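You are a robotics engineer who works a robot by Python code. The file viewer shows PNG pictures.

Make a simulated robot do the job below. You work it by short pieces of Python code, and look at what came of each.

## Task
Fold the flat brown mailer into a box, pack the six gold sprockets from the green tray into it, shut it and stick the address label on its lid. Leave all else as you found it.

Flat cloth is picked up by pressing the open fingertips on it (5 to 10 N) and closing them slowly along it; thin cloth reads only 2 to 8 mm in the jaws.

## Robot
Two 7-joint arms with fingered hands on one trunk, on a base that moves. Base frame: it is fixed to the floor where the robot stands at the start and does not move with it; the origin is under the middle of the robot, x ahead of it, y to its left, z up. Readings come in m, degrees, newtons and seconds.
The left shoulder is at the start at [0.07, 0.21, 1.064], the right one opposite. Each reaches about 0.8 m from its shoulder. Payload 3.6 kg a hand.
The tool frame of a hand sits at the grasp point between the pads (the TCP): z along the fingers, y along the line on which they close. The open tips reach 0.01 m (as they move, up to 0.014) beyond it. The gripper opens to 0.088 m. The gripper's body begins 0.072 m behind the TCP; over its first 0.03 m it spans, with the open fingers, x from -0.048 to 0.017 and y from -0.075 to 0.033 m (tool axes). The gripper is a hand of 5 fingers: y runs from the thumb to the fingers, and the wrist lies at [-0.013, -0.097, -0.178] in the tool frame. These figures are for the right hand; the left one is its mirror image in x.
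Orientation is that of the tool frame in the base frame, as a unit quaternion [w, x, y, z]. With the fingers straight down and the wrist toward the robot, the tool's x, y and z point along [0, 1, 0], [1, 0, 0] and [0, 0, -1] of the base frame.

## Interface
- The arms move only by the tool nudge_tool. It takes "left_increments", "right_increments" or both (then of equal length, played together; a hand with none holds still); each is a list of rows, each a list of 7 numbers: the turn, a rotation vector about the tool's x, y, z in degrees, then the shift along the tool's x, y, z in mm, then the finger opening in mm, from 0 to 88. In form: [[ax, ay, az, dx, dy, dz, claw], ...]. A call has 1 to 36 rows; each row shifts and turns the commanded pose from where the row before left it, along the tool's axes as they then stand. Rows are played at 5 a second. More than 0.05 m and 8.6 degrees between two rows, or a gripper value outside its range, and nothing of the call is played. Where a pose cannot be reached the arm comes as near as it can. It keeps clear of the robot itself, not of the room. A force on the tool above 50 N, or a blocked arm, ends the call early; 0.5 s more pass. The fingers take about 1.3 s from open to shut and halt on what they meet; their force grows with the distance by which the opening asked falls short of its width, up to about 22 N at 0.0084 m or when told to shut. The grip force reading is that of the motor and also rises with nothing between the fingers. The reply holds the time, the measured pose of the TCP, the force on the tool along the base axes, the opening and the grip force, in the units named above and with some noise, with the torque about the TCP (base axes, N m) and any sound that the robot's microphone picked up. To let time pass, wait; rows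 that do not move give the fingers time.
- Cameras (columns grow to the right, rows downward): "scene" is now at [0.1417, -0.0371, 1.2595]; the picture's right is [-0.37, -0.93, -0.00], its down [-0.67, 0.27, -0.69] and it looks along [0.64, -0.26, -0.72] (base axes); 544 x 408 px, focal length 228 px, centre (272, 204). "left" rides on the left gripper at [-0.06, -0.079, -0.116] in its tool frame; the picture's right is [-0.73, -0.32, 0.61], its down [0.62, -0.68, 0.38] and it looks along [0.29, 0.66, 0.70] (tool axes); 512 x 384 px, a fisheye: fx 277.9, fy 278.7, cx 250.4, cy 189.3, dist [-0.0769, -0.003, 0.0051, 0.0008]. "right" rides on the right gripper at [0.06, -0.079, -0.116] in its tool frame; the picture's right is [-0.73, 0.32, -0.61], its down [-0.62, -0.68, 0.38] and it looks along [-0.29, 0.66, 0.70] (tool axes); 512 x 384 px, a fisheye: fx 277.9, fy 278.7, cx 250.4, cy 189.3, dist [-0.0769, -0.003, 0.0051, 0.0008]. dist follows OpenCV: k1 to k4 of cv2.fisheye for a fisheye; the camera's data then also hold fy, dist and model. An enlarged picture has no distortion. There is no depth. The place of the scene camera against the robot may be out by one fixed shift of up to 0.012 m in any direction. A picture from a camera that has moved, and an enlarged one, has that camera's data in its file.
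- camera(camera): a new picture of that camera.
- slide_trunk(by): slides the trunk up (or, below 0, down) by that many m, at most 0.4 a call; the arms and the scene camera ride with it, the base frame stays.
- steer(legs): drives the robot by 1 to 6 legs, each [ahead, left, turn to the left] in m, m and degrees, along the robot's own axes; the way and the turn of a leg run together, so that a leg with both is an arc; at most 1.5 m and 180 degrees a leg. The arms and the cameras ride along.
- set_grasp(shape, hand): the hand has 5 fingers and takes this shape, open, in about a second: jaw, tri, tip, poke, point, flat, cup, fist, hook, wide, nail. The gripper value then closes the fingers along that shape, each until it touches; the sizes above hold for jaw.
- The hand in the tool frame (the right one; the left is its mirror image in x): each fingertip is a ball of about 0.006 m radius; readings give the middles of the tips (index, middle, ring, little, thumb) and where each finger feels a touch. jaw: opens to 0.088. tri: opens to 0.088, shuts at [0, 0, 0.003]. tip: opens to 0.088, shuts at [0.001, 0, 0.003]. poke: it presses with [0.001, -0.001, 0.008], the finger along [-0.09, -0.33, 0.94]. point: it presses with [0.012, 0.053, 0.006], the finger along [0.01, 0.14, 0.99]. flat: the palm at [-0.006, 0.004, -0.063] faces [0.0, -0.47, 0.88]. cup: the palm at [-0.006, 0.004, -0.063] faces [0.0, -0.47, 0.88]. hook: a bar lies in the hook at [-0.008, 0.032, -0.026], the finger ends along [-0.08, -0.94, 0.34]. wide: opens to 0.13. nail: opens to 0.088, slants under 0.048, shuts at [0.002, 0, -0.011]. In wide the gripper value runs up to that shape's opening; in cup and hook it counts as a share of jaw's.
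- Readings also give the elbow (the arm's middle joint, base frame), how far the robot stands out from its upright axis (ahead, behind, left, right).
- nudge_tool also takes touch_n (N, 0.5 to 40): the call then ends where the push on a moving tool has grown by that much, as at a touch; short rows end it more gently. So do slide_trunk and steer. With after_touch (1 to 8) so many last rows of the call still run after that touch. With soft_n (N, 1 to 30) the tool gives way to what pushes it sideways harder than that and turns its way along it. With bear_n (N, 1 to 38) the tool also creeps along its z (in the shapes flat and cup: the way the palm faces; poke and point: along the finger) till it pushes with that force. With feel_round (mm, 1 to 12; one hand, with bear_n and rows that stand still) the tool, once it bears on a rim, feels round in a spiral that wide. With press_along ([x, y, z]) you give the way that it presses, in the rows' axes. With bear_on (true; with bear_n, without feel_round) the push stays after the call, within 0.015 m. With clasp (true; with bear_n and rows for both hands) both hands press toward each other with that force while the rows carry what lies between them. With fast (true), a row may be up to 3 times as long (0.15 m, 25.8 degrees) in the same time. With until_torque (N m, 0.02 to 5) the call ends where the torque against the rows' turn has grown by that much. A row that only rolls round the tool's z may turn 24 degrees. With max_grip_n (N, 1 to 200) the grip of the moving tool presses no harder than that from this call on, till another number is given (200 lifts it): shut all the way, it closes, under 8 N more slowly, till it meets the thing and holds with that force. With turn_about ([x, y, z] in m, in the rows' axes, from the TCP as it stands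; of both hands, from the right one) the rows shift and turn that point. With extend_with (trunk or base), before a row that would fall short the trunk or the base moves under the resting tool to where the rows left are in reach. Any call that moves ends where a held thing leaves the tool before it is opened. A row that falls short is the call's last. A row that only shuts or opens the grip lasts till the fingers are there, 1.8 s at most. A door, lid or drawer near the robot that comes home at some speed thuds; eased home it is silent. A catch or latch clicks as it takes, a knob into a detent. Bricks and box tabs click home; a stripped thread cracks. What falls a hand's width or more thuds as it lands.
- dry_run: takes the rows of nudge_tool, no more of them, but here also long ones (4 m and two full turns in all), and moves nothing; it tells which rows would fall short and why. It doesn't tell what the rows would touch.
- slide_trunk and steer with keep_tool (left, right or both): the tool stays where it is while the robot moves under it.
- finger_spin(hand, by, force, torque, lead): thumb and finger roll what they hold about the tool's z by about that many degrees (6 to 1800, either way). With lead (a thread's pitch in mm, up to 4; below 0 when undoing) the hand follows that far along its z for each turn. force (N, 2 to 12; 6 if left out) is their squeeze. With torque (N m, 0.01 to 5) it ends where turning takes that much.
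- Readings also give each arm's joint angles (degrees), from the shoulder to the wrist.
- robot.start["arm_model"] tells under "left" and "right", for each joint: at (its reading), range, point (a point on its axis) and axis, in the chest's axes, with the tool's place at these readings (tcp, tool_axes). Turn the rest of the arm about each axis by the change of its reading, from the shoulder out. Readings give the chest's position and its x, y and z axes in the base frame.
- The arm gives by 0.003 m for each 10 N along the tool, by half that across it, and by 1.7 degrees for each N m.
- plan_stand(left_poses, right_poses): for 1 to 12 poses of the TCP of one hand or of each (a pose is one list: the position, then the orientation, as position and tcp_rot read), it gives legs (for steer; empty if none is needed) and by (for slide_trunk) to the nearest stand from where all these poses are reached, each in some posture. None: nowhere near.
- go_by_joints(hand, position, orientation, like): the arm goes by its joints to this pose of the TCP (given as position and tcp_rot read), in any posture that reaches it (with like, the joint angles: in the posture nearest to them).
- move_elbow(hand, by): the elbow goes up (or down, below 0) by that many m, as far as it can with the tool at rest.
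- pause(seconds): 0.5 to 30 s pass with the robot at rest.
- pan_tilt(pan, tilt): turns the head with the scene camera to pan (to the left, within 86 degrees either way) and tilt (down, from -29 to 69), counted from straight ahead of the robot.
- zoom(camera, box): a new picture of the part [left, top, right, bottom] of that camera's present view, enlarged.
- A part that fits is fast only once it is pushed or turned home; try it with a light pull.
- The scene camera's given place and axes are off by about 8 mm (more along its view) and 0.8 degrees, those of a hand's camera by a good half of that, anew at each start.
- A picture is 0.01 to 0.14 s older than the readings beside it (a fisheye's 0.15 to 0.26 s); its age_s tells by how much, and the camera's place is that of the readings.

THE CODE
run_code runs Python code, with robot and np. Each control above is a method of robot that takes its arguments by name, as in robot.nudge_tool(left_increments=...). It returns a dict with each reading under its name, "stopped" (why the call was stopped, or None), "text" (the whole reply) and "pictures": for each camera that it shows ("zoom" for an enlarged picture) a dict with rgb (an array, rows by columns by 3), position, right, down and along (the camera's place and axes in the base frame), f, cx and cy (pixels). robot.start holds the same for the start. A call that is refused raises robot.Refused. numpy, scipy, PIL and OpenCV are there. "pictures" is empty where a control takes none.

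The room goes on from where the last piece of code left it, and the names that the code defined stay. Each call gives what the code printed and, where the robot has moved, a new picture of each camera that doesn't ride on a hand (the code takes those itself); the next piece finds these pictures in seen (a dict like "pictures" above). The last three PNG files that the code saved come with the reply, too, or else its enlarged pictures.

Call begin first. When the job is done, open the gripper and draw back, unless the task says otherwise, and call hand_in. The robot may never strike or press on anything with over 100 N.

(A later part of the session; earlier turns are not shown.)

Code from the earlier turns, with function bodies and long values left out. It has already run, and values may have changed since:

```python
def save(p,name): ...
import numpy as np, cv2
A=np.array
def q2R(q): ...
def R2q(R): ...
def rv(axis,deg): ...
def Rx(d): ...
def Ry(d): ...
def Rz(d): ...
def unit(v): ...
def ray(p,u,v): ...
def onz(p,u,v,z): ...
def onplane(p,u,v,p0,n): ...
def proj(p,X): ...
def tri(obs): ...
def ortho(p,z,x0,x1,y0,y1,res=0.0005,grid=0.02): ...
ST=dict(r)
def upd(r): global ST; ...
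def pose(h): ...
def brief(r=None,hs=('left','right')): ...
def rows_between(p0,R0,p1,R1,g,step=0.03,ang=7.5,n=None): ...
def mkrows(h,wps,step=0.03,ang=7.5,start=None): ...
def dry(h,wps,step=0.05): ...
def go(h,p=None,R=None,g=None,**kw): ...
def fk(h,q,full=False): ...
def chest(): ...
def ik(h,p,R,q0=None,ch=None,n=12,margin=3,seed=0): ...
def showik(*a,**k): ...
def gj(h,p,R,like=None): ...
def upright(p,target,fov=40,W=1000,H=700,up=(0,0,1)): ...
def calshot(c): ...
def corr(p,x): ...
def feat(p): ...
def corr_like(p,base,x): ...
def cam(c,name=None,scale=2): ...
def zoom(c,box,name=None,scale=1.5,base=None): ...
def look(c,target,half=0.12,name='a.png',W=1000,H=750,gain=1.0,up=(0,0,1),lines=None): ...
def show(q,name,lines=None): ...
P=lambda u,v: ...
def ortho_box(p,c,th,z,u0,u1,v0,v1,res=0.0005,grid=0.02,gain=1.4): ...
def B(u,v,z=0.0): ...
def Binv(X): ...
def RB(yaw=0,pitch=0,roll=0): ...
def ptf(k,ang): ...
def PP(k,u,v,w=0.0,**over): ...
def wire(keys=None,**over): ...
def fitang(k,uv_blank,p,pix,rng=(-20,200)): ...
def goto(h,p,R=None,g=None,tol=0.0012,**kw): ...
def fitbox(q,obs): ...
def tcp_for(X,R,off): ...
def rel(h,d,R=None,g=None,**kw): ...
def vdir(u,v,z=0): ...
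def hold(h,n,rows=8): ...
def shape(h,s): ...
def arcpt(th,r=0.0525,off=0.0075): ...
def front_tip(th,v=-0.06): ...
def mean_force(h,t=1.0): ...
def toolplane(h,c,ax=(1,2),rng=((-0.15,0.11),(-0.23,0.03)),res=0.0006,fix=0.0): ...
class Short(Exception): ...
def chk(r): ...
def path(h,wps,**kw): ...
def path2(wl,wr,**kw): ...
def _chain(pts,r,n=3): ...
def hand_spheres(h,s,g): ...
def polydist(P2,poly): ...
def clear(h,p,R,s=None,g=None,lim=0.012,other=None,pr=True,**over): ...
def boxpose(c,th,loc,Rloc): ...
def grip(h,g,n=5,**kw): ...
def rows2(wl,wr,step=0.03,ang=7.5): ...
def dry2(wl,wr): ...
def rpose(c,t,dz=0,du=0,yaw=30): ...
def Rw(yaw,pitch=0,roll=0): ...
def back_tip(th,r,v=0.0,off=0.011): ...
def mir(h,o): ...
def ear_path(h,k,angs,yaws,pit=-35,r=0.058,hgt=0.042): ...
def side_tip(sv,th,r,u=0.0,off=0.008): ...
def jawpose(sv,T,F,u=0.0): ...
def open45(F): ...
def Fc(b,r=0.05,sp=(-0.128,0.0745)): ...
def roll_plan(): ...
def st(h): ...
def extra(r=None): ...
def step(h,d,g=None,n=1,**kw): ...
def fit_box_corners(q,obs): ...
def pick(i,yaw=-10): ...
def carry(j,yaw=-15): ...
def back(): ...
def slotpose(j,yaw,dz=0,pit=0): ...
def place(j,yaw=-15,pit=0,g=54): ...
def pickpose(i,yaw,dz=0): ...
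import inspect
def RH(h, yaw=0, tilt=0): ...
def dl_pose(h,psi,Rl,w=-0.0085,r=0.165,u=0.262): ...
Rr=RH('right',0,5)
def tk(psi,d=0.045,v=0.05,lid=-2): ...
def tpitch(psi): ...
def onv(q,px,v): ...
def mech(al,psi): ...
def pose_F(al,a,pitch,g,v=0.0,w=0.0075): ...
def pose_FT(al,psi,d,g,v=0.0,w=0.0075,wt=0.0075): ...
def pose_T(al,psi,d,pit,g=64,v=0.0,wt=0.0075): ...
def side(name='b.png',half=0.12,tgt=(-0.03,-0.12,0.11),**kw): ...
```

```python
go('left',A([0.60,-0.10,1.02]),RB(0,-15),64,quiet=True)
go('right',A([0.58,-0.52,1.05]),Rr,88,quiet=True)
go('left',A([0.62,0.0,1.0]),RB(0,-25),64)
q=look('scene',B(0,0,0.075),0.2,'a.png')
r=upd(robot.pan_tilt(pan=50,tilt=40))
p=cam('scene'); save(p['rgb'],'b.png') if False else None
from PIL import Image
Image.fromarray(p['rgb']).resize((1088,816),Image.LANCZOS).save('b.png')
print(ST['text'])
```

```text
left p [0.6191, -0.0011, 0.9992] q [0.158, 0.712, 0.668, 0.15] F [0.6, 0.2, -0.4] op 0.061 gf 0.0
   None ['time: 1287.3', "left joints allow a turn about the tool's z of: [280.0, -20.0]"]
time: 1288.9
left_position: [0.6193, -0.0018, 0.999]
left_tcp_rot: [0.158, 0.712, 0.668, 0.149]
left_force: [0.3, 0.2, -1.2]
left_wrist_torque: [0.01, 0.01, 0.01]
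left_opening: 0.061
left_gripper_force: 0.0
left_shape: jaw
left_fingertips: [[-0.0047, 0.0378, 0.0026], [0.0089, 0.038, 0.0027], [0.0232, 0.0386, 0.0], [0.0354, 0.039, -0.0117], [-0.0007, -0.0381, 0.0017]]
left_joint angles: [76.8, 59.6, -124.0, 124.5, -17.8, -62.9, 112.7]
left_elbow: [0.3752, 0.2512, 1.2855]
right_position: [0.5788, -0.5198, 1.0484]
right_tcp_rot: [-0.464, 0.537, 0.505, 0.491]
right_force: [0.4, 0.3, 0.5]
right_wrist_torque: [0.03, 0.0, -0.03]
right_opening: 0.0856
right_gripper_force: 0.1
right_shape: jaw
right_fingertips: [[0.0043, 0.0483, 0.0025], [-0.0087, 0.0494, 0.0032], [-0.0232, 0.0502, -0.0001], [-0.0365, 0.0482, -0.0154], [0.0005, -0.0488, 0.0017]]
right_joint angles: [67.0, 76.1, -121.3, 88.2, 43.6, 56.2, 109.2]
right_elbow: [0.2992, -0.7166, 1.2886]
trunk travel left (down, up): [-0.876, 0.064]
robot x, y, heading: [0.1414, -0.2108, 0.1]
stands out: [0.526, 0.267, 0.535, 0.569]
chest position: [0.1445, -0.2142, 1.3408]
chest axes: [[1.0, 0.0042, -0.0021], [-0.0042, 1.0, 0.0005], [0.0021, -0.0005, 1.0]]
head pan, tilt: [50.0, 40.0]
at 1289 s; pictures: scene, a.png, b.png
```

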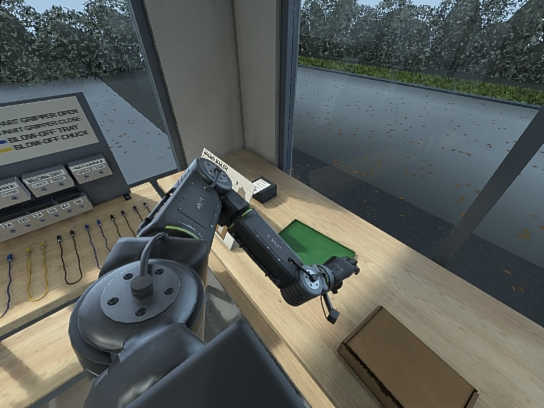

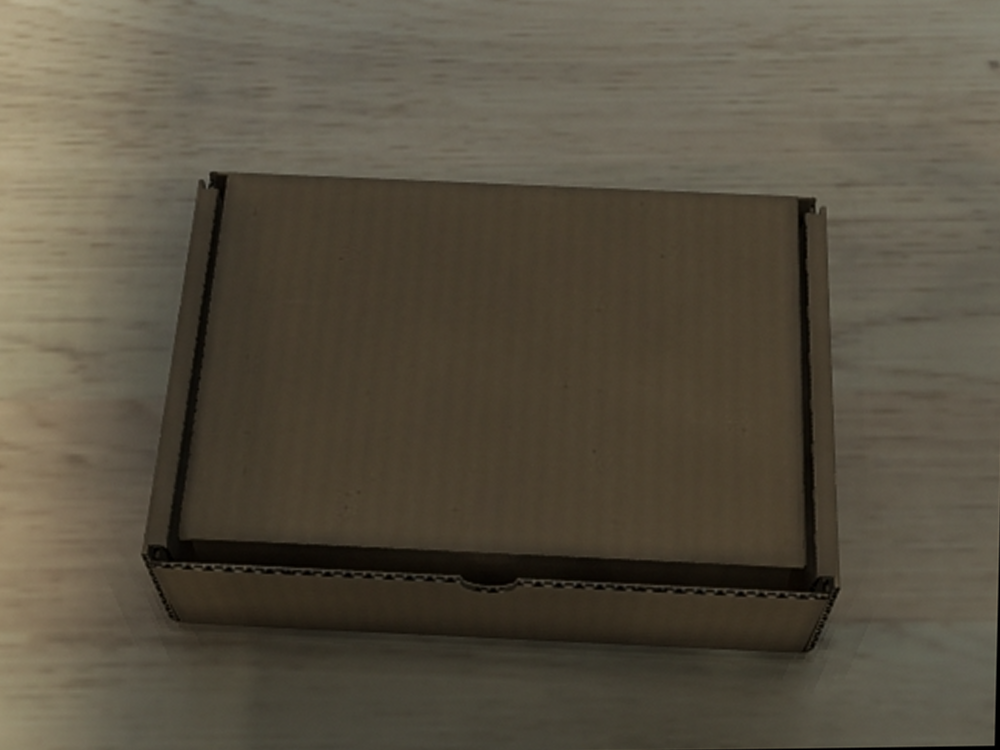

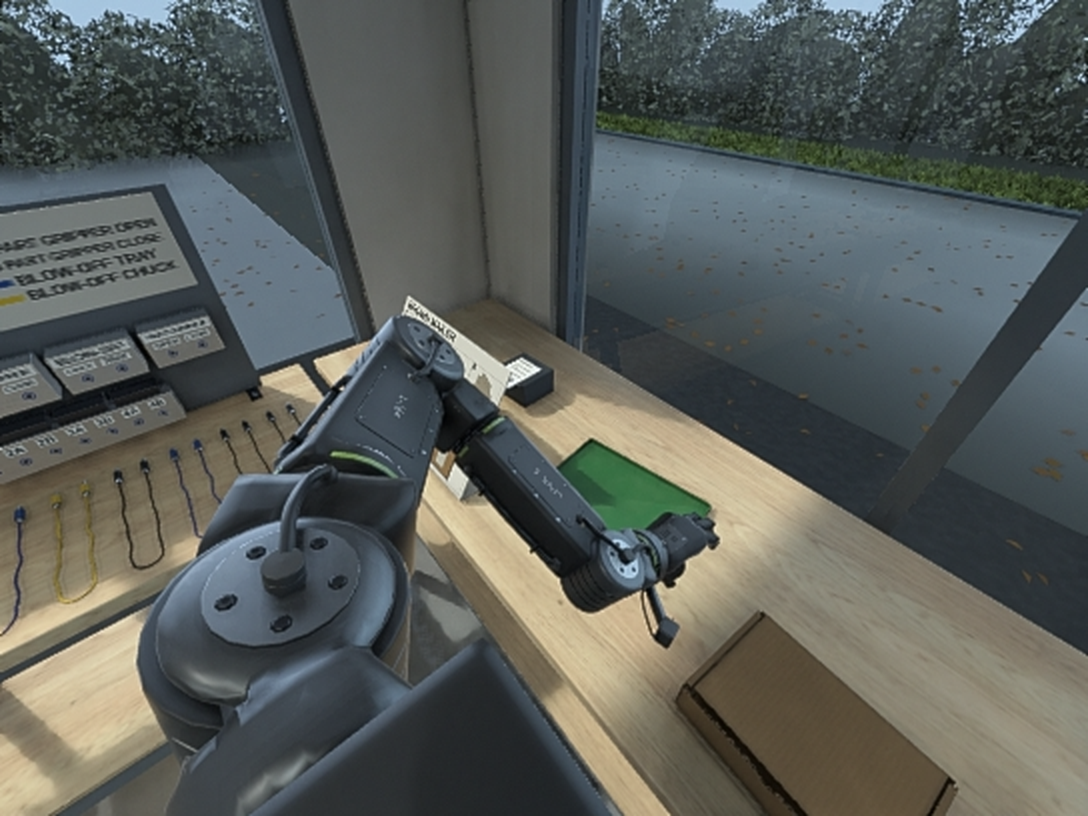

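```python
for n,px in [('bench edge',(0,340)),('bench edge',(70,305)),('panel foot',(128,196)),('table corner',(247,150)),('card foot',(231,251)),('disp',(262,203))]:
    print(n,onz(p,px[0],px[1],0.8).round(3))
def Rz_y(z,y):
    z=unit(A(z,float)); y=A(y,float); y=unit(y-z*(y@z)); return np.column_stack([np.cross(y,z),y,z])
Rv=Rw(50,-50)
r=dry('left',[(A([0.66,0.15,1.02]),Rw(25,-40),64),(A([0.68,0.30,1.02]),Rv,64)])
```

```text
bench edge [-0.216  0.591  0.8  ]
bench edge [-0.04   0.586  0.8  ]
panel foot [0.271 1.119 0.8  ]
table corner [1.087 1.16  0.8  ]
card foot [0.504 0.435 0.8  ]
disp [0.797 0.603 0.8  ]
every row is in reach
left fingertips at the last pose, as now bent (base frame): [[0.699, 0.318, 1.046], [0.688, 0.327, 1.046], [0.676, 0.334, 1.047], [0.66, 0.336, 1.056], [0.663, 0.283, 0.988]]
at 1289 s; pictures: scene
```

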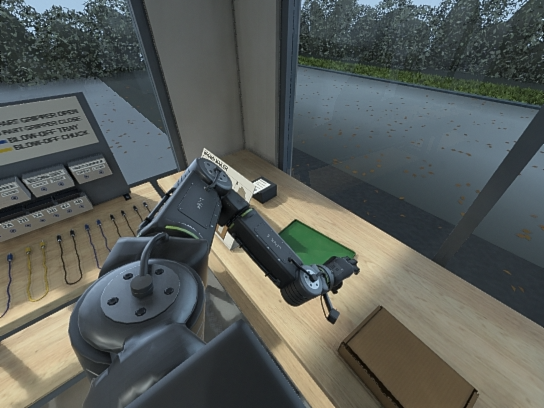

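```python
path('left',[(A([0.66,0.15,1.02]),Rw(25,-40),64),(A([0.70,0.28,1.02]),Rv,64)])
print(ST['left_elbow'],ST['left_joint angles'])
qa=look('left',A([0.82,0.64,0.86]),0.16,'a.png')
pl=cam('left'); Image.fromarray(pl['rgb']).resize((1024,768),Image.LANCZOS).save('c.png')
qs=look('scene',A([0.82,0.64,0.86]),0.16,'b.png')
```

```text
left p [0.6977, 0.2825, 1.0197] q [0.144, 0.306, 0.854, 0.396] F [-0.2, 0.1, -0.5] op 0.061 gf 0.1
   None ['time: 1291.6', "left joints allow a turn about the tool's z of: [90.0, 0.0]"]
[0.3269, 0.2461, 1.2001] [36.7, 59.1, -69.5, 89.1, -27.8, -81.1, 116.3]
at 1292 s; pictures: scene, a.png, c.png, b.png
```

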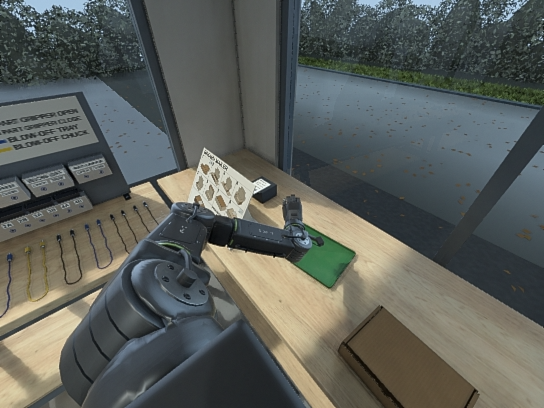

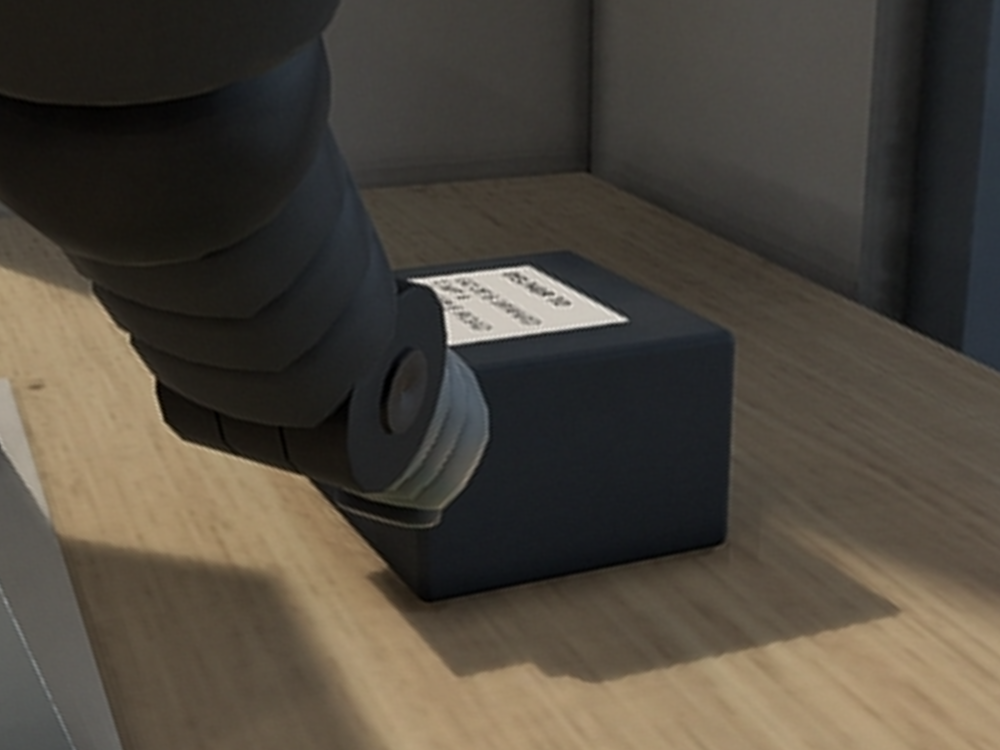

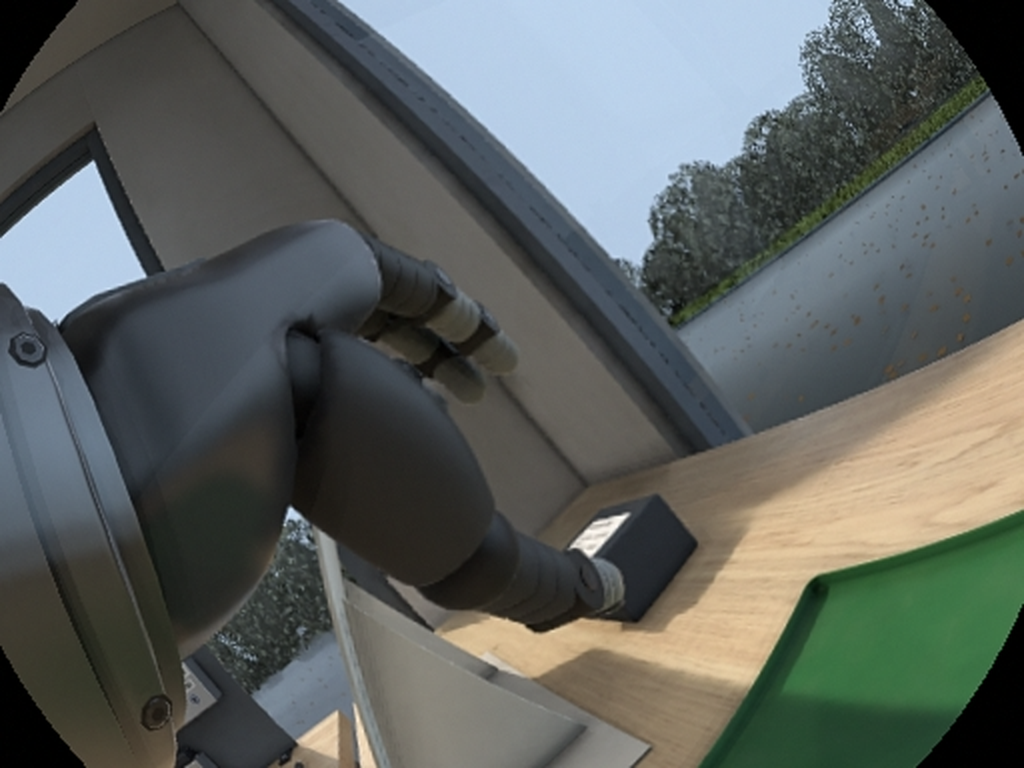

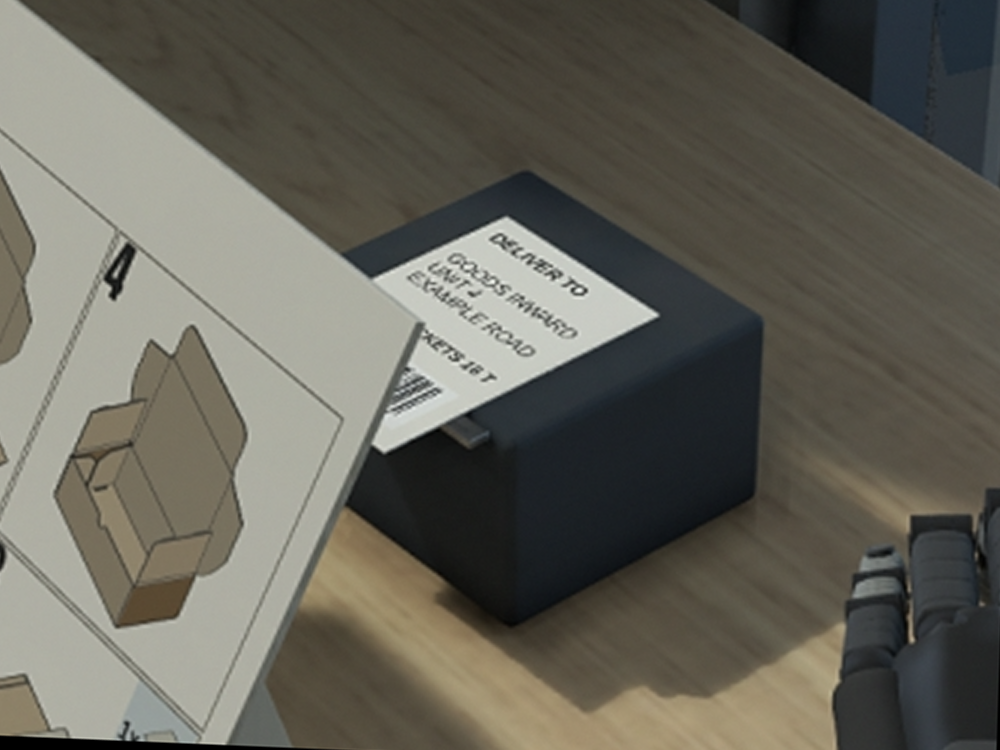

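```python
grip('left',5,n=4)
qa=look('left',A([0.80,0.64,0.86]),0.16,'a.png')
qb=look('left',A([0.66,0.55,0.92]),0.25,'c.png')
qc=look('scene',A([0.62,0.62,0.92]),0.36,'b.png')
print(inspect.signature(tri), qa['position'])
```

```text
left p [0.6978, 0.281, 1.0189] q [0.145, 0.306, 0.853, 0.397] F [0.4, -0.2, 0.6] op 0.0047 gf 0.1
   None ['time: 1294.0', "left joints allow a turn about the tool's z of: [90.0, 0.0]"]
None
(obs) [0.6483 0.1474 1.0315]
at 1294 s; pictures: scene, a.png, c.png, b.png
```

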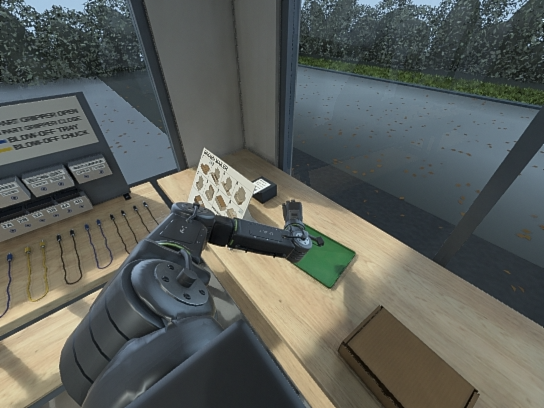

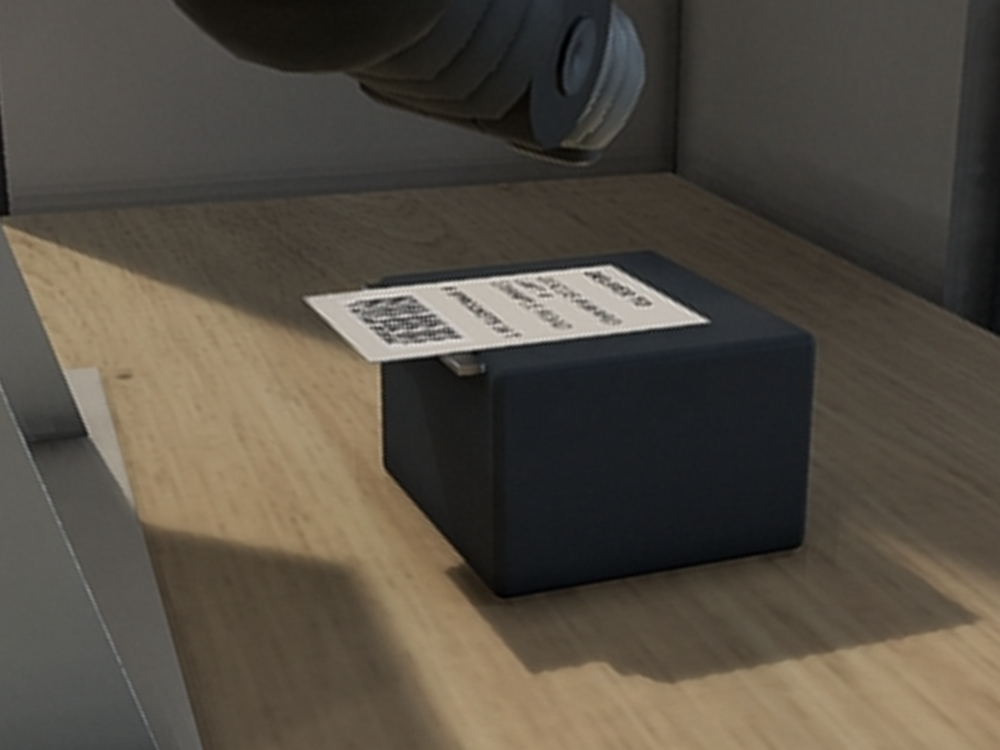

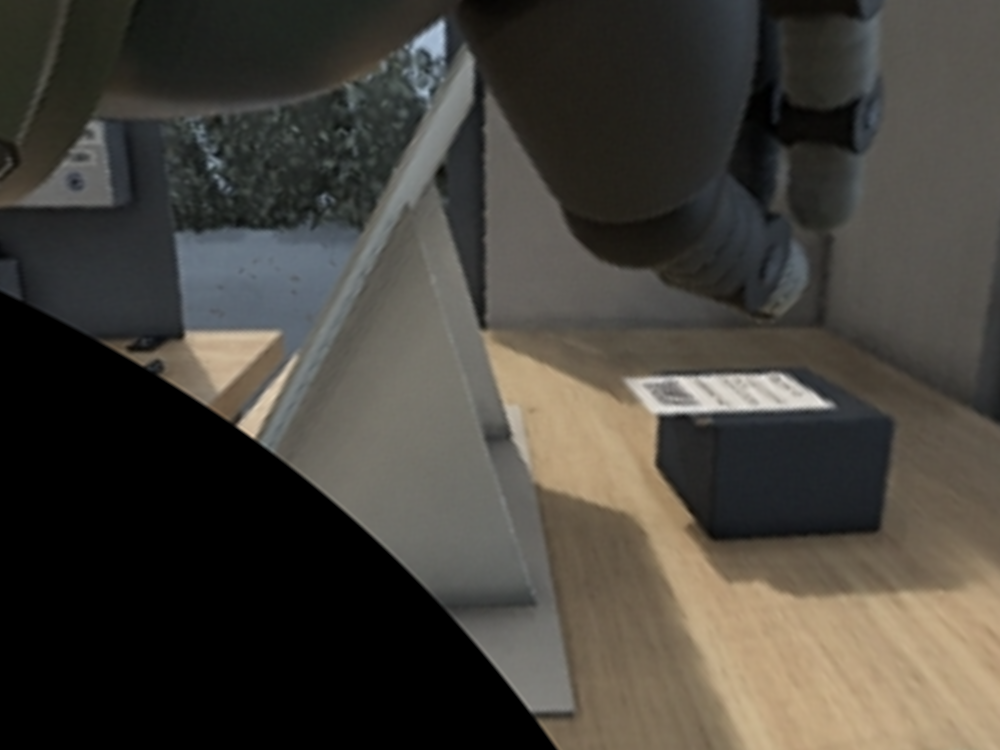

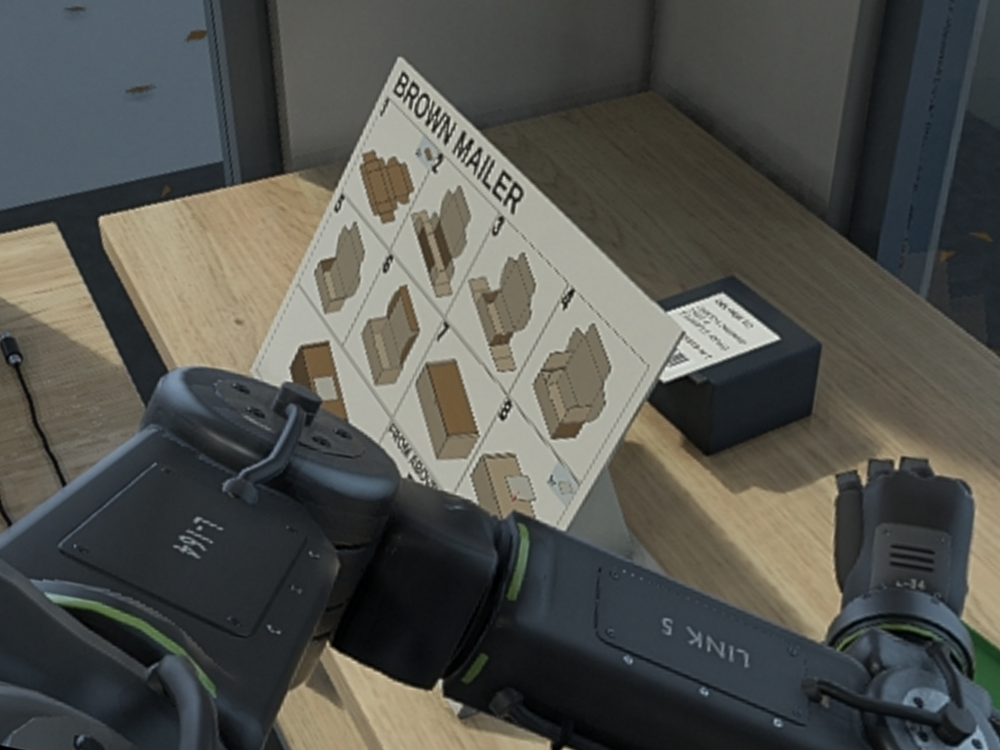

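```python
def T2(a,pa,b,pb):
    try: return tri([(a,pa[0],pa[1]),(b,pb[0],pb[1])])
    except Exception as e: return tri([(a,pa),(b,pb)])
for n,pa,pb in [('label near R',(370,362),(385,454)),('label far R',(711,322),(659,315)),('label far L',(612,265),(507,216)),('block near R bottom',(504,597),(513,627)),('block far R bottom',(803,546),(755,495)),('block far R top',(812,337),(762,320)),('block far L top',(654,250),(527,171)),('plate R',(466,373),(471,447))]:
    print(n,T2(qa,pa,qs,pb))
print(onz(qa,504,597,0.8),onz(qa,803,546,0.8),onz(qa,385,467,0.8))
print('card base back R',onz(qb,574,712,0.803),'back L',onz(qb,520,406,0.803))
print('card top R (x=?)',T2(qb,(476,45),qc,(683,329)))
```

```text
label near R (array([0.7499, 0.6033, 0.8809]), [0.0005887833855254262, 0.0005887833855256693])
label far R (array([0.8616, 0.613 , 0.8806]), [0.0011761088156976188, 0.0011761088156980487])
label far L (array([0.8568, 0.6879, 0.8805]), [0.0010118308420103816, 0.001011830842010603])
block near R bottom (array([0.7842, 0.5842, 0.81  ]), [0.00023475214135377967, 0.00023475214135399745])
block far R bottom (array([0.887 , 0.5917, 0.8103]), [0.0012858093546894323, 0.0012858093546895127])
block far R top (array([0.8867, 0.5928, 0.8796]), [0.001637542461254617, 0.0016375424612545483])
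block far L top (array([0.8806, 0.7085, 0.8789]), [0.0005545900283799824, 0.0005545900283802007])
plate R (array([0.7761, 0.595 , 0.8775]), [0.0002646000303493939, 0.0002646000303493812])
[0.7901 0.6036 0.8   ] [0.8962 0.6111 0.8   ] [0.7804 0.7214 0.8   ]
card base back R [0.6878 0.4449 0.803 ] back L [0.6873 0.8673 0.803 ]
card top R (x=?) (array([0.6499, 0.4404, 1.0633]), [0.0011853544884268359, 0.0011853544884267357])
at 1294 s; pictures: none, as the robot has not moved
```

```python
path('left',[(A([0.66,0.15,1.04]),Rw(25,-40),30),(A([0.56,0.0,1.08]),Rw(-10,-40),30)])
showik('right',A([0.38,-0.68,1.0]),Rw(100,0),10)
r=dry('right',[(A([0.50,-0.60,1.05]),Rw(50,-30),20),(A([0.38,-0.66,1.0]),Rw(95,0),5)])
print([l for l in robot.start['text'].split('\n') if 'stands' in l])
```

```text
left p [0.5586, 0.0009, 1.0817] q [0.262, 0.72, 0.603, 0.222] F [0.0, -0.1, 0.4] op 0.0303 gf 0.0
   None ['time: 1297.1', "left joints allow a turn about the tool's z of: [50.0, -30.0]"]
  q [ 11. 104. -60.  99. -36.  60.  46.] margin 21 elbow [ 0.22 -0.73  1.4 ]
  q [  35.  102.  -78.   99.  136.  -64. -128.] margin 17 elbow [ 0.2  -0.73  1.38]
  q [117.  37. 136.  99.  43.  64. -15.] margin 11 elbow [ 0.43 -0.62  1.43]
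  q [ 108.   30.  132.   99. -126.  -71.  158.] margin 10 elbow [ 0.46 -0.59  1.4 ]
  q [ 165.   69.  136.   99.  158.  -55. -144.] margin 5 elbow [ 0.26 -0.72  1.42]
every row is in reach
right fingertips at the last pose, as now bent (base frame): [[0.37, -0.613, 0.998], [0.384, -0.611, 0.997], [0.398, -0.61, 1.0], [0.412, -0.61, 1.016], [0.384, -0.711, 0.999]]
['stands out: [0.632, 0.267, 0.351, 0.531]']
at 1297 s; pictures: scene
```

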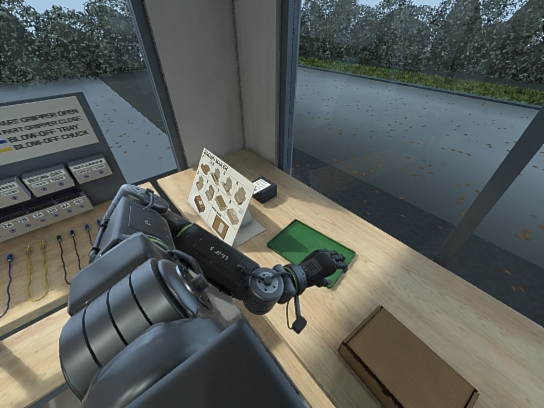

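```python
path('right',[(A([0.50,-0.58,1.05]),Rw(50,-30),20),(A([0.40,-0.62,1.0]),Rw(95,0),5)])
print(ST['right_elbow'],ST['right_joint angles'])
qf=look('right',A([0.25,-0.1,0.3]),0.75,'a.png',gain=1.6)
pr_=cam('right'); Image.fromarray(pr_['rgb']).resize((1024,768),Image.LANCZOS).save('c.png')
```

```text
right p [0.3996, -0.6194, 0.9995] q [0.002, -0.042, 0.999, -0.001] F [-0.1, -0.5, -0.2] op 0.0062 gf 0.1
   None ['time: 1301.6', "right joints allow a turn about the tool's z of: [130.0, -40.0]"]
[0.1829, -0.7285, 1.3556] [59.8, 101.7, -96.5, 110.0, -53.1, 58.6, 70.1]
at 1302 s; pictures: scene, a.png, c.png
```

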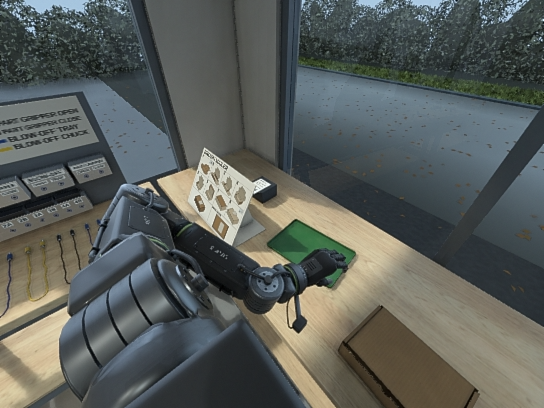

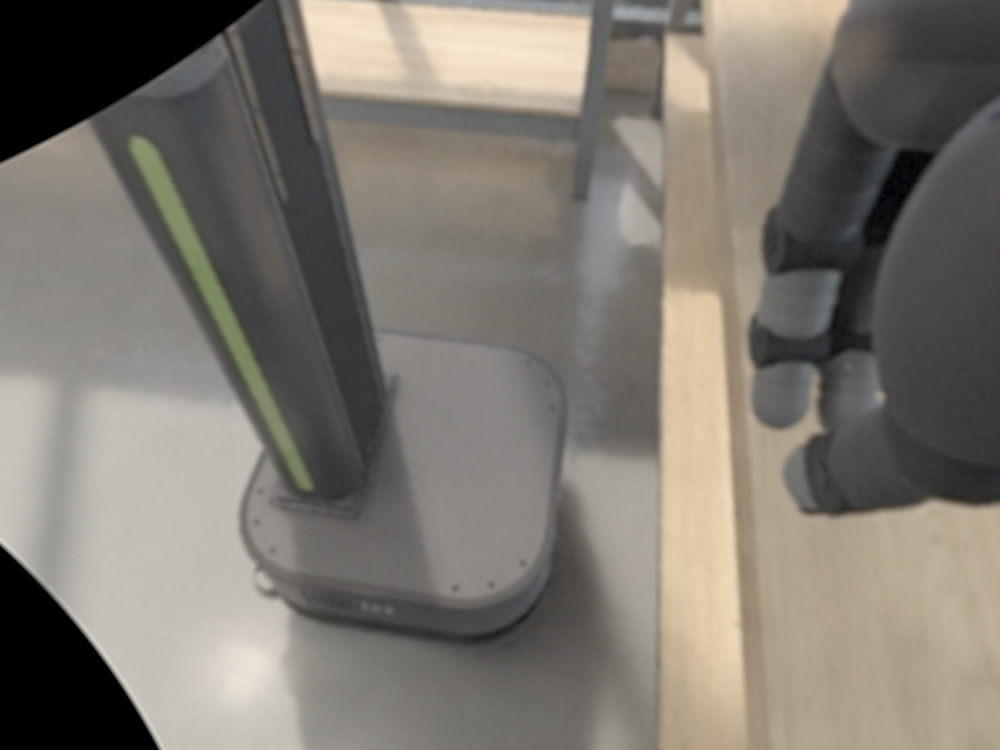

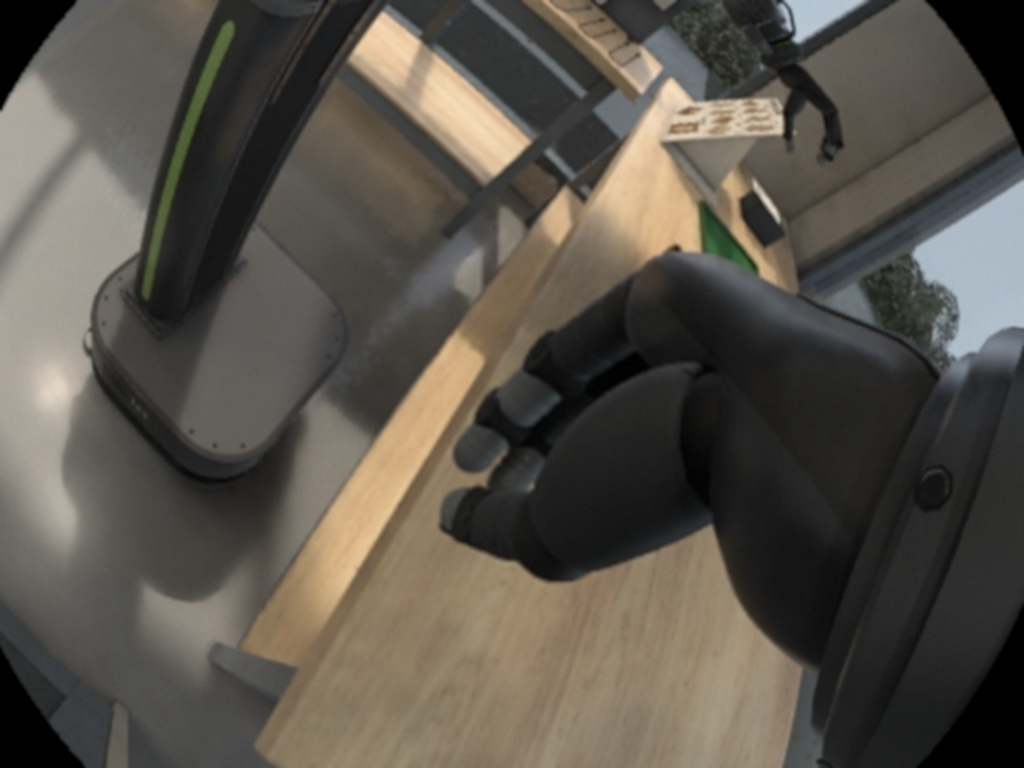

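```python
for z in (0.15,0.2,0.25):
    print('z',z,[ (onz(qf,*px,z)[:2]-A([0.1414,-0.211])).round(3).tolist() for px in [(460,340),(545,365),(566,420),(548,550),(510,597),(400,598),(290,582),(241,520)]])
print('floor',[ (onz(qf,*px,0.02)[:2]-A([0.1414,-0.211])).round(3).tolist() for px in [(400,634),(520,622),(549,580)]])
print('bench leg foot',onz(qf,580,200,0.0),'table leg foot',onz(pr_,108,327,0.0))
for z in (0.15,0.2,0.25,0.3): print('shelf',z,onz(qf,660,400,z).round(3),'bench shelf',onz(qf,450,108,z).round(3))
for z in (0.75,0.8,0.85): print('bench top corner',z,onz(pr_,320,46,z).round(3),onz(pr_,331,34,z).round(3))
```

```text
z 0.15 [[0.004, 0.289], [0.166, 0.257], [0.216, 0.146], [0.214, -0.088], [0.169, -0.166], [0.014, -0.193], [-0.149, -0.197], [-0.256, -0.116]]
z 0.2 [[0.015, 0.249], [0.169, 0.218], [0.216, 0.113], [0.213, -0.109], [0.171, -0.183], [0.024, -0.209], [-0.13, -0.212], [-0.232, -0.136]]
z 0.25 [[0.025, 0.208], [0.171, 0.179], [0.215, 0.08], [0.213, -0.129], [0.173, -0.2], [0.034, -0.224], [-0.112, -0.227], [-0.208, -0.155]]
floor [[0.002, -0.208], [0.185, -0.159], [0.222, -0.085]]
bench leg foot [0.324  0.7017 0.    ] table leg foot [ 0.5235 -0.6664  0.    ]
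shelf 0.15 [0.513 0.002 0.15 ] bench shelf [-0.028  0.817  0.15 ]
shelf 0.2 [ 0.505 -0.034  0.2  ] bench shelf [-0.009  0.738  0.2  ]
shelf 0.25 [ 0.496 -0.071  0.25 ] bench shelf [0.011 0.66  0.25 ]
shelf 0.3 [ 0.488 -0.107  0.3  ] bench shelf [0.03  0.581 0.3  ]
bench top corner 0.75 [0.397 0.853 0.75 ] [0.395 1.454 0.75 ]
bench top corner 0.8 [0.39 0.64 0.8 ] [0.389 1.159 0.8  ]
bench top corner 0.85 [0.384 0.428 0.85 ] [0.382 0.864 0.85 ]
at 1302 s; pictures: none, as the robot has not moved
```

```python
def as_if(p,R,base,hd,cz):
    bx,by,bh=ST['robot x, y, heading']; cz0=ST['chest position'][2]
    M=Rz(bh-hd); return M@(A(p)-A([base[0],base[1],0]))+A([bx,by,cz0-cz]), M@R
PL_=A([0.770,0.645,0.871])
for base,hd,cz,yaw in [((0.19,0.22),55,1.12,90),((0.19,0.25),60,1.2,90),((0.19,0.25),40,1.12,90),((0.19,0.25),75,1.15,90)]:
    print(base,hd,cz,yaw)
    p_,R_=as_if(PL_,Rw(yaw,-60),base,hd,cz); showik('right',p_,R_,14)
print(ST['chest position'])
```

```text
(0.19, 0.22) 55 1.12 90
  q [ 37.  40. -41.  66.  -6.  28.  57.] margin 53 elbow [ 0.38 -0.6   1.15]
  q [ 34.  36. -32.  66. -21.  29.  67.] margin 52 elbow [ 0.38 -0.59  1.14]
  q [ 50.  46. -69.  66.  35.  31.  33.] margin 50 elbow [ 0.4  -0.62  1.2 ]
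  q [ 29.  12.  11.  66.  99. -49. -88.] margin 32 elbow [ 0.38 -0.49  1.09]
  q [  57.   48.  -82.   66. -132.  -35. -154.] margin 18 elbow [ 0.41 -0.63  1.22]
(0.19, 0.25) 60 1.2 90
  q [ 25.  41. -34.  59.   2.  39.  46.] margin 42 elbow [ 0.34 -0.61  1.13]
  q [ 21.  35. -19.  59. -19.  40.  57.] margin 41 elbow [ 0.33 -0.59  1.11]
  q [ 37.  49. -64.  59.  36.  43.  28.] margin 38 elbow [ 0.36 -0.63  1.17]
  q [  20.   18.   12.   59.  117.  -52. -105.] margin 29 elbow [ 0.34 -0.52  1.08]
  q [  44.   50.  -78.   59. -132.  -46. -157.] margin 15 elbow [ 0.37 -0.64  1.19]
(0.19, 0.25) 40 1.12 90
  q [ 53.  25. -64.  52.   4.  34.  53.] margin 47 elbow [ 0.45 -0.53  1.18]
  q [ 50.  23. -54.  52. -10.  34.  60.] margin 46 elbow [ 0.45 -0.52  1.16]
  q [ 45.  19. -39.  52. -31.  37.  71.] margin 42 elbow [ 0.44 -0.5   1.15]
  q [ 40.  10. -17.  52. 120. -44. -98.] margin 33 elbow [ 0.43 -0.47  1.13]
  q [ 39.   5.  -5.  52. 106. -49. -95.] margin 28 elbow [ 0.43 -0.45  1.12]
  q [  68.   27.  -99.   52. -131.  -41. -148.] margin 24 elbow [ 0.48 -0.54  1.23]
  q [  63.   27.  -87.   52. -145.  -37. -142.] margin 19 elbow [ 0.47 -0.54  1.21]
  q [ 40.  -4.  15.  52.  85. -59. -94.] margin 19 elbow [ 0.43 -0.41  1.12]
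(0.19, 0.25) 75 1.15 90
  q [-10.  50.   5.  80.  -5.  32.  55.] margin 49 elbow [ 0.21 -0.66  1.14]
  q [ -7.  65. -16.  80.  37.  36.  27.] margin 45 elbow [ 0.22 -0.7   1.2 ]
  q [  3.  23.  35.  80. 111. -50. -88.] margin 31 elbow [ 0.25 -0.56  1.06]
  q [ 13.  12.  50.  80.  91. -66. -85.] margin 15 elbow [ 0.3  -0.51  1.05]
  q [  -9.   62.  -10.   80. -151.  -34. -148.] margin 13 elbow [ 0.22 -0.69  1.19]
  q [   3.   73.  -36.   80. -125.  -43. -163.] margin 9 elbow [ 0.24 -0.71  1.23]
[0.1435, -0.2132, 1.3384]
at 1302 s; pictures: none, as the robot has not moved
```

```python
wl=[(A([0.53,-0.03,1.2]),Rw(-20,-70),30)]
wr=[(A([0.46,-0.64,1.06]),Rw(60,-30),30),(A([0.47,-0.64,1.10]),Rw(30,-55),30)]
r1=dry('left',wl); r2=dry('right',wr)
if 'every row' in r1['text'] and 'every row' in r2['text']:
    path('left',wl); path('right',wr)
    print(ST['left_elbow'],ST['right_elbow'],ST['left_joint angles'],ST['right_joint angles'],ST['stands out'])
```

```text
left hand would fall short: row 1, 2, 3 (row 1: joint 4 at its end (1 is at the shoulder); short by 0.008 m and 2.0 degrees; the last pose is in reach with the trunk moved by 0.05 m; with extend_with the robot looks for a place from which the rows are in reach)
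left fingertips at the last pose, as now bent (base frame): [[0.539, -0.039, 1.217], [0.544, -0.026, 1.217], [0.547, -0.012, 1.218], [0.542, 0.003, 1.223], [0.526, -0.029, 1.178]]
every row is in reach
right fingertips at the last pose, as now bent (base frame): [[0.474, -0.635, 1.105], [0.481, -0.647, 1.105], [0.487, -0.66, 1.107], [0.487, -0.675, 1.114], [0.467, -0.644, 1.091]]
at 1302 s; pictures: scene
```

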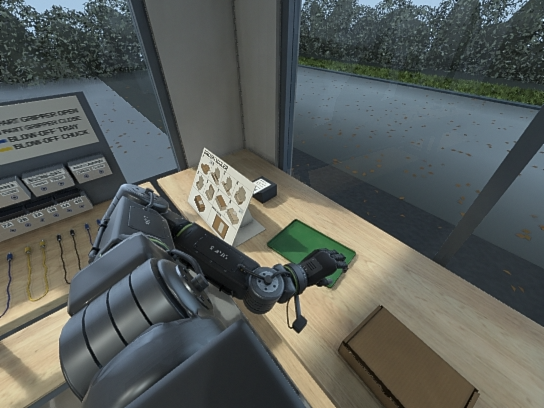

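```python
wl=[(A([0.53,-0.14,1.18]),Rw(-45,-70),30)]
r1=dry('left',wl)
if 'every row' in r1['text']:
    path('left',wl); path('right',wr)
    print(ST['left_elbow'],ST['right_elbow'],ST['left_joint angles'],ST['right_joint angles'],ST['stands out'])
    upd(robot.pan_tilt(pan=30,tilt=50))
```

```text
every row is in reach
left fingertips at the last pose, as now bent (base frame): [[0.535, -0.152, 1.197], [0.545, -0.142, 1.197], [0.553, -0.131, 1.198], [0.555, -0.114, 1.203], [0.527, -0.137, 1.158]]
left p [0.5311, -0.1428, 1.1771] q [0.528, 0.758, 0.313, 0.219] F [-0.7, 0.2, 0.3] op 0.0303 gf 0.0
   None ['time: 1303.5', "left joints allow a turn about the tool's z of: [60.0, -30.0]"]
right p [0.4692, -0.6429, 1.1006] q [0.23, 0.445, 0.769, 0.398] F [0.3, -1.6, 0.2] op 0.0303 gf 0.1
   None ['time: 1306.6', "right joints allow a turn about the tool's z of: [60.0, -360.0]"]
[0.2732, 0.2685, 1.206] [0.0936, -0.7062, 1.3252] [21.2, 66.5, -64.2, 138.7, -91.4, -33.4, 134.0] [87.4, 117.1, -131.6, 106.9, 30.8, 54.0, 31.7] [0.423, 0.267, 0.547, 0.601]
at 1308 s; pictures: scene
```

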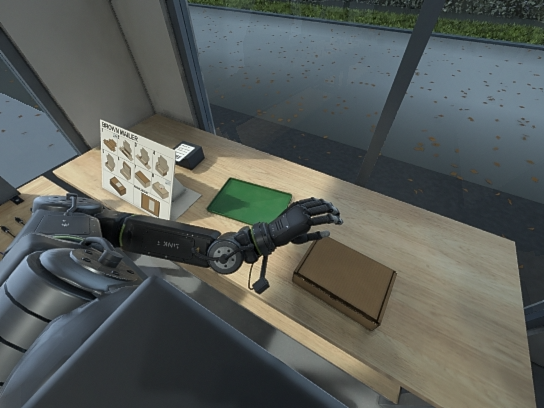

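```python
r=upd(robot.steer(legs=[[0.04,0.45,0]])); print(r['stopped'],r['robot x, y, heading'],extra())
r=upd(robot.pan_tilt(pan=60,tilt=60))
p=cam('scene'); Image.fromarray(p['rgb']).resize((1088,816),Image.LANCZOS).save('b.png')
brief()
```

```text
None [0.1802, 0.2343, 0.3] []
left p [0.57, 0.3041, 1.1769] q [0.529, 0.758, 0.312, 0.218] F [0.5, 0.2, -0.6] op 0.0303 gf 0.0
right p [0.5091, -0.195, 1.0992] q [0.229, 0.443, 0.769, 0.4] F [0.1, -0.1, 0.4] op 0.0303 gf 0.1
   None ['time: 1312.1']
at 1312 s; pictures: scene, b.png
```

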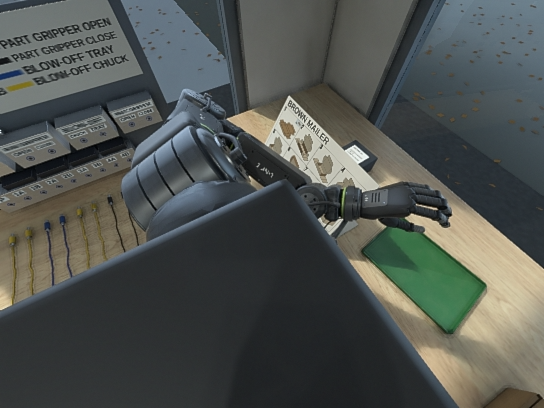

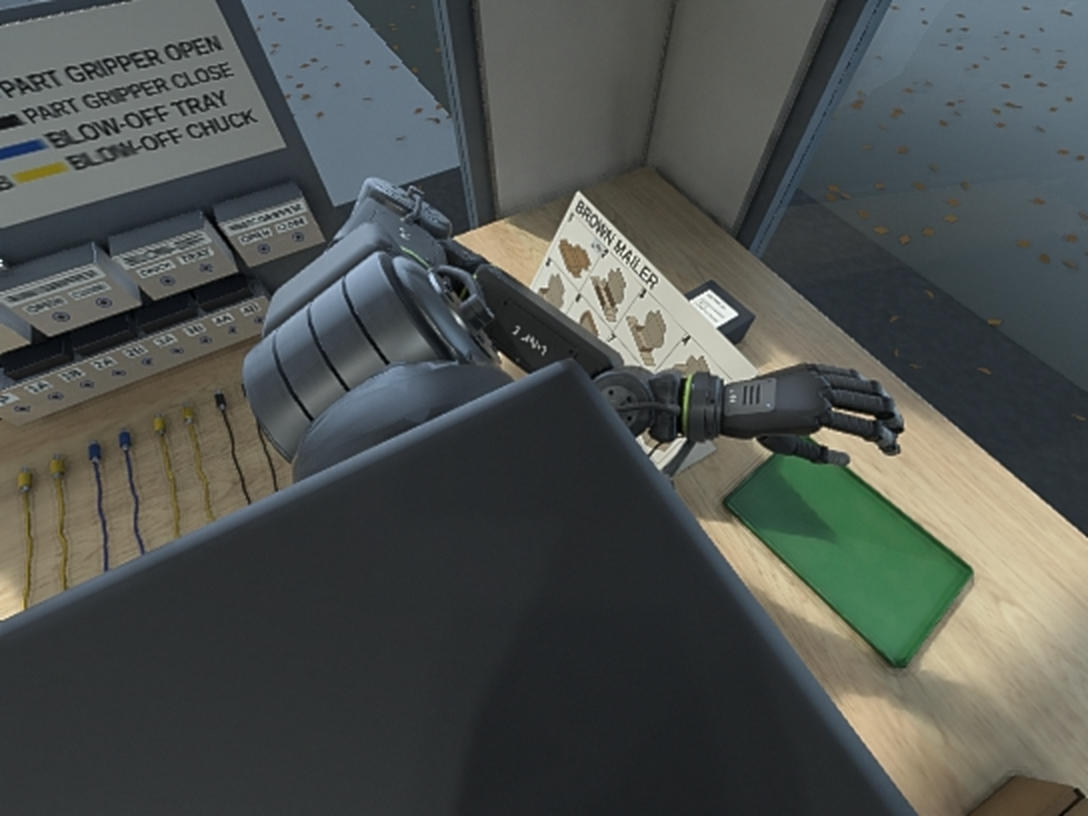

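```python
r=upd(robot.steer(legs=[[0.005,0.01,0],[0,0,60]])); print(r['stopped'],r['robot x, y, heading'],extra())
r=upd(robot.pan_tilt(pan=-25,tilt=45))
p=cam('scene'); Image.fromarray(p['rgb']).resize((1088,816),Image.LANCZOS).save('b.png')
brief(); print(ST['left_elbow'],ST['right_elbow'],ST['chest position'])
```

```text
None [0.1864, 0.2427, 60.8] []
left p [0.3156, 0.6168, 1.1769] q [0.347, 0.498, 0.652, 0.455] F [0.5, 0.8, 0.2] op 0.0303 gf 0.1
right p [0.7201, 0.3184, 1.0989] q [-0.003, -0.005, 0.888, 0.46] F [-0.4, -0.5, -0.2] op 0.0303 gf 0.0
   None ['time: 1317.3']
[-0.169, 0.5963, 1.2083] [0.5894, -0.0396, 1.3248] [0.1874, 0.2431, 1.3377]
at 1317 s; pictures: scene, b.png
```

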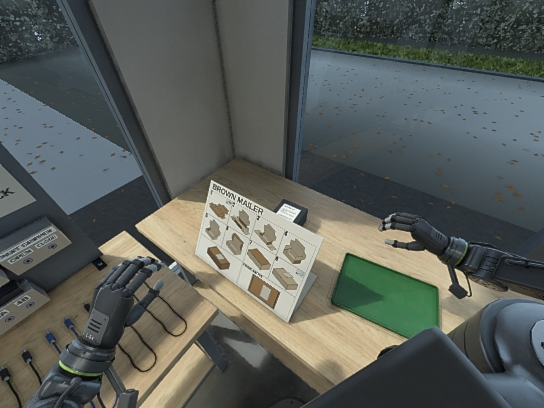

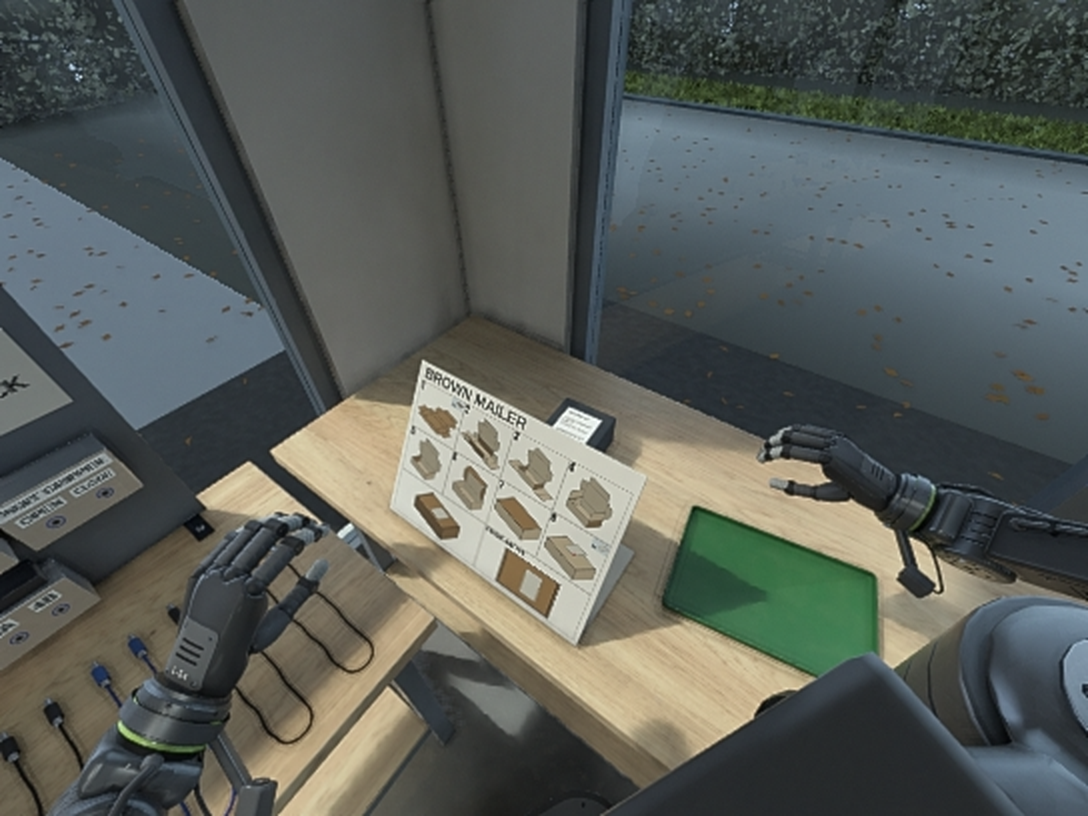

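```python
qz=look('scene',onz(p,535/2,580/2,0.85),0.13,'b.png')
r=upd(robot.slide_trunk(by=-0.13)); brief(r)
shape('right','tri')
Rk=Rw(90,-60)
wr=[(A([0.78,0.42,0.98]),Rk,30),(A([0.775,0.50,0.95]),Rk,30)]
r=dry('right',wr+[(A([0.77,0.56,0.875]),Rk,30),(A([0.77,0.645,0.871]),Rk,30)])
print(ST['right_fingertips'],ST['right_joint angles'])
```

```text
left p [0.3145, 0.6179, 1.0488] q [0.346, 0.498, 0.652, 0.455] F [0.4, 0.2, 0.0] op 0.0303 gf 0.0
right p [0.7202, 0.3181, 0.9699] q [-0.002, -0.004, 0.888, 0.46] F [0.1, 0.4, 0.2] op 0.0303 gf 0.2
   None ['time: 1319.5']
every row is in reach
right fingertips at the last pose, as now bent (base frame): [[0.764, 0.672, 0.911], [0.778, 0.672, 0.912], [0.792, 0.604, 0.887], [0.801, 0.599, 0.889], [0.771, 0.621, 0.827]]
[[0.007, 0.0478, 0.0035], [-0.0069, 0.049, 0.0032], [-0.0211, -0.0056, -0.0446], [-0.0298, -0.0067, -0.0489], [0.0003, -0.0485, 0.0003]] [87.3, 117.1, -131.5, 107.1, 30.8, 53.9, 31.7]
at 1320 s; pictures: scene, b.png
```

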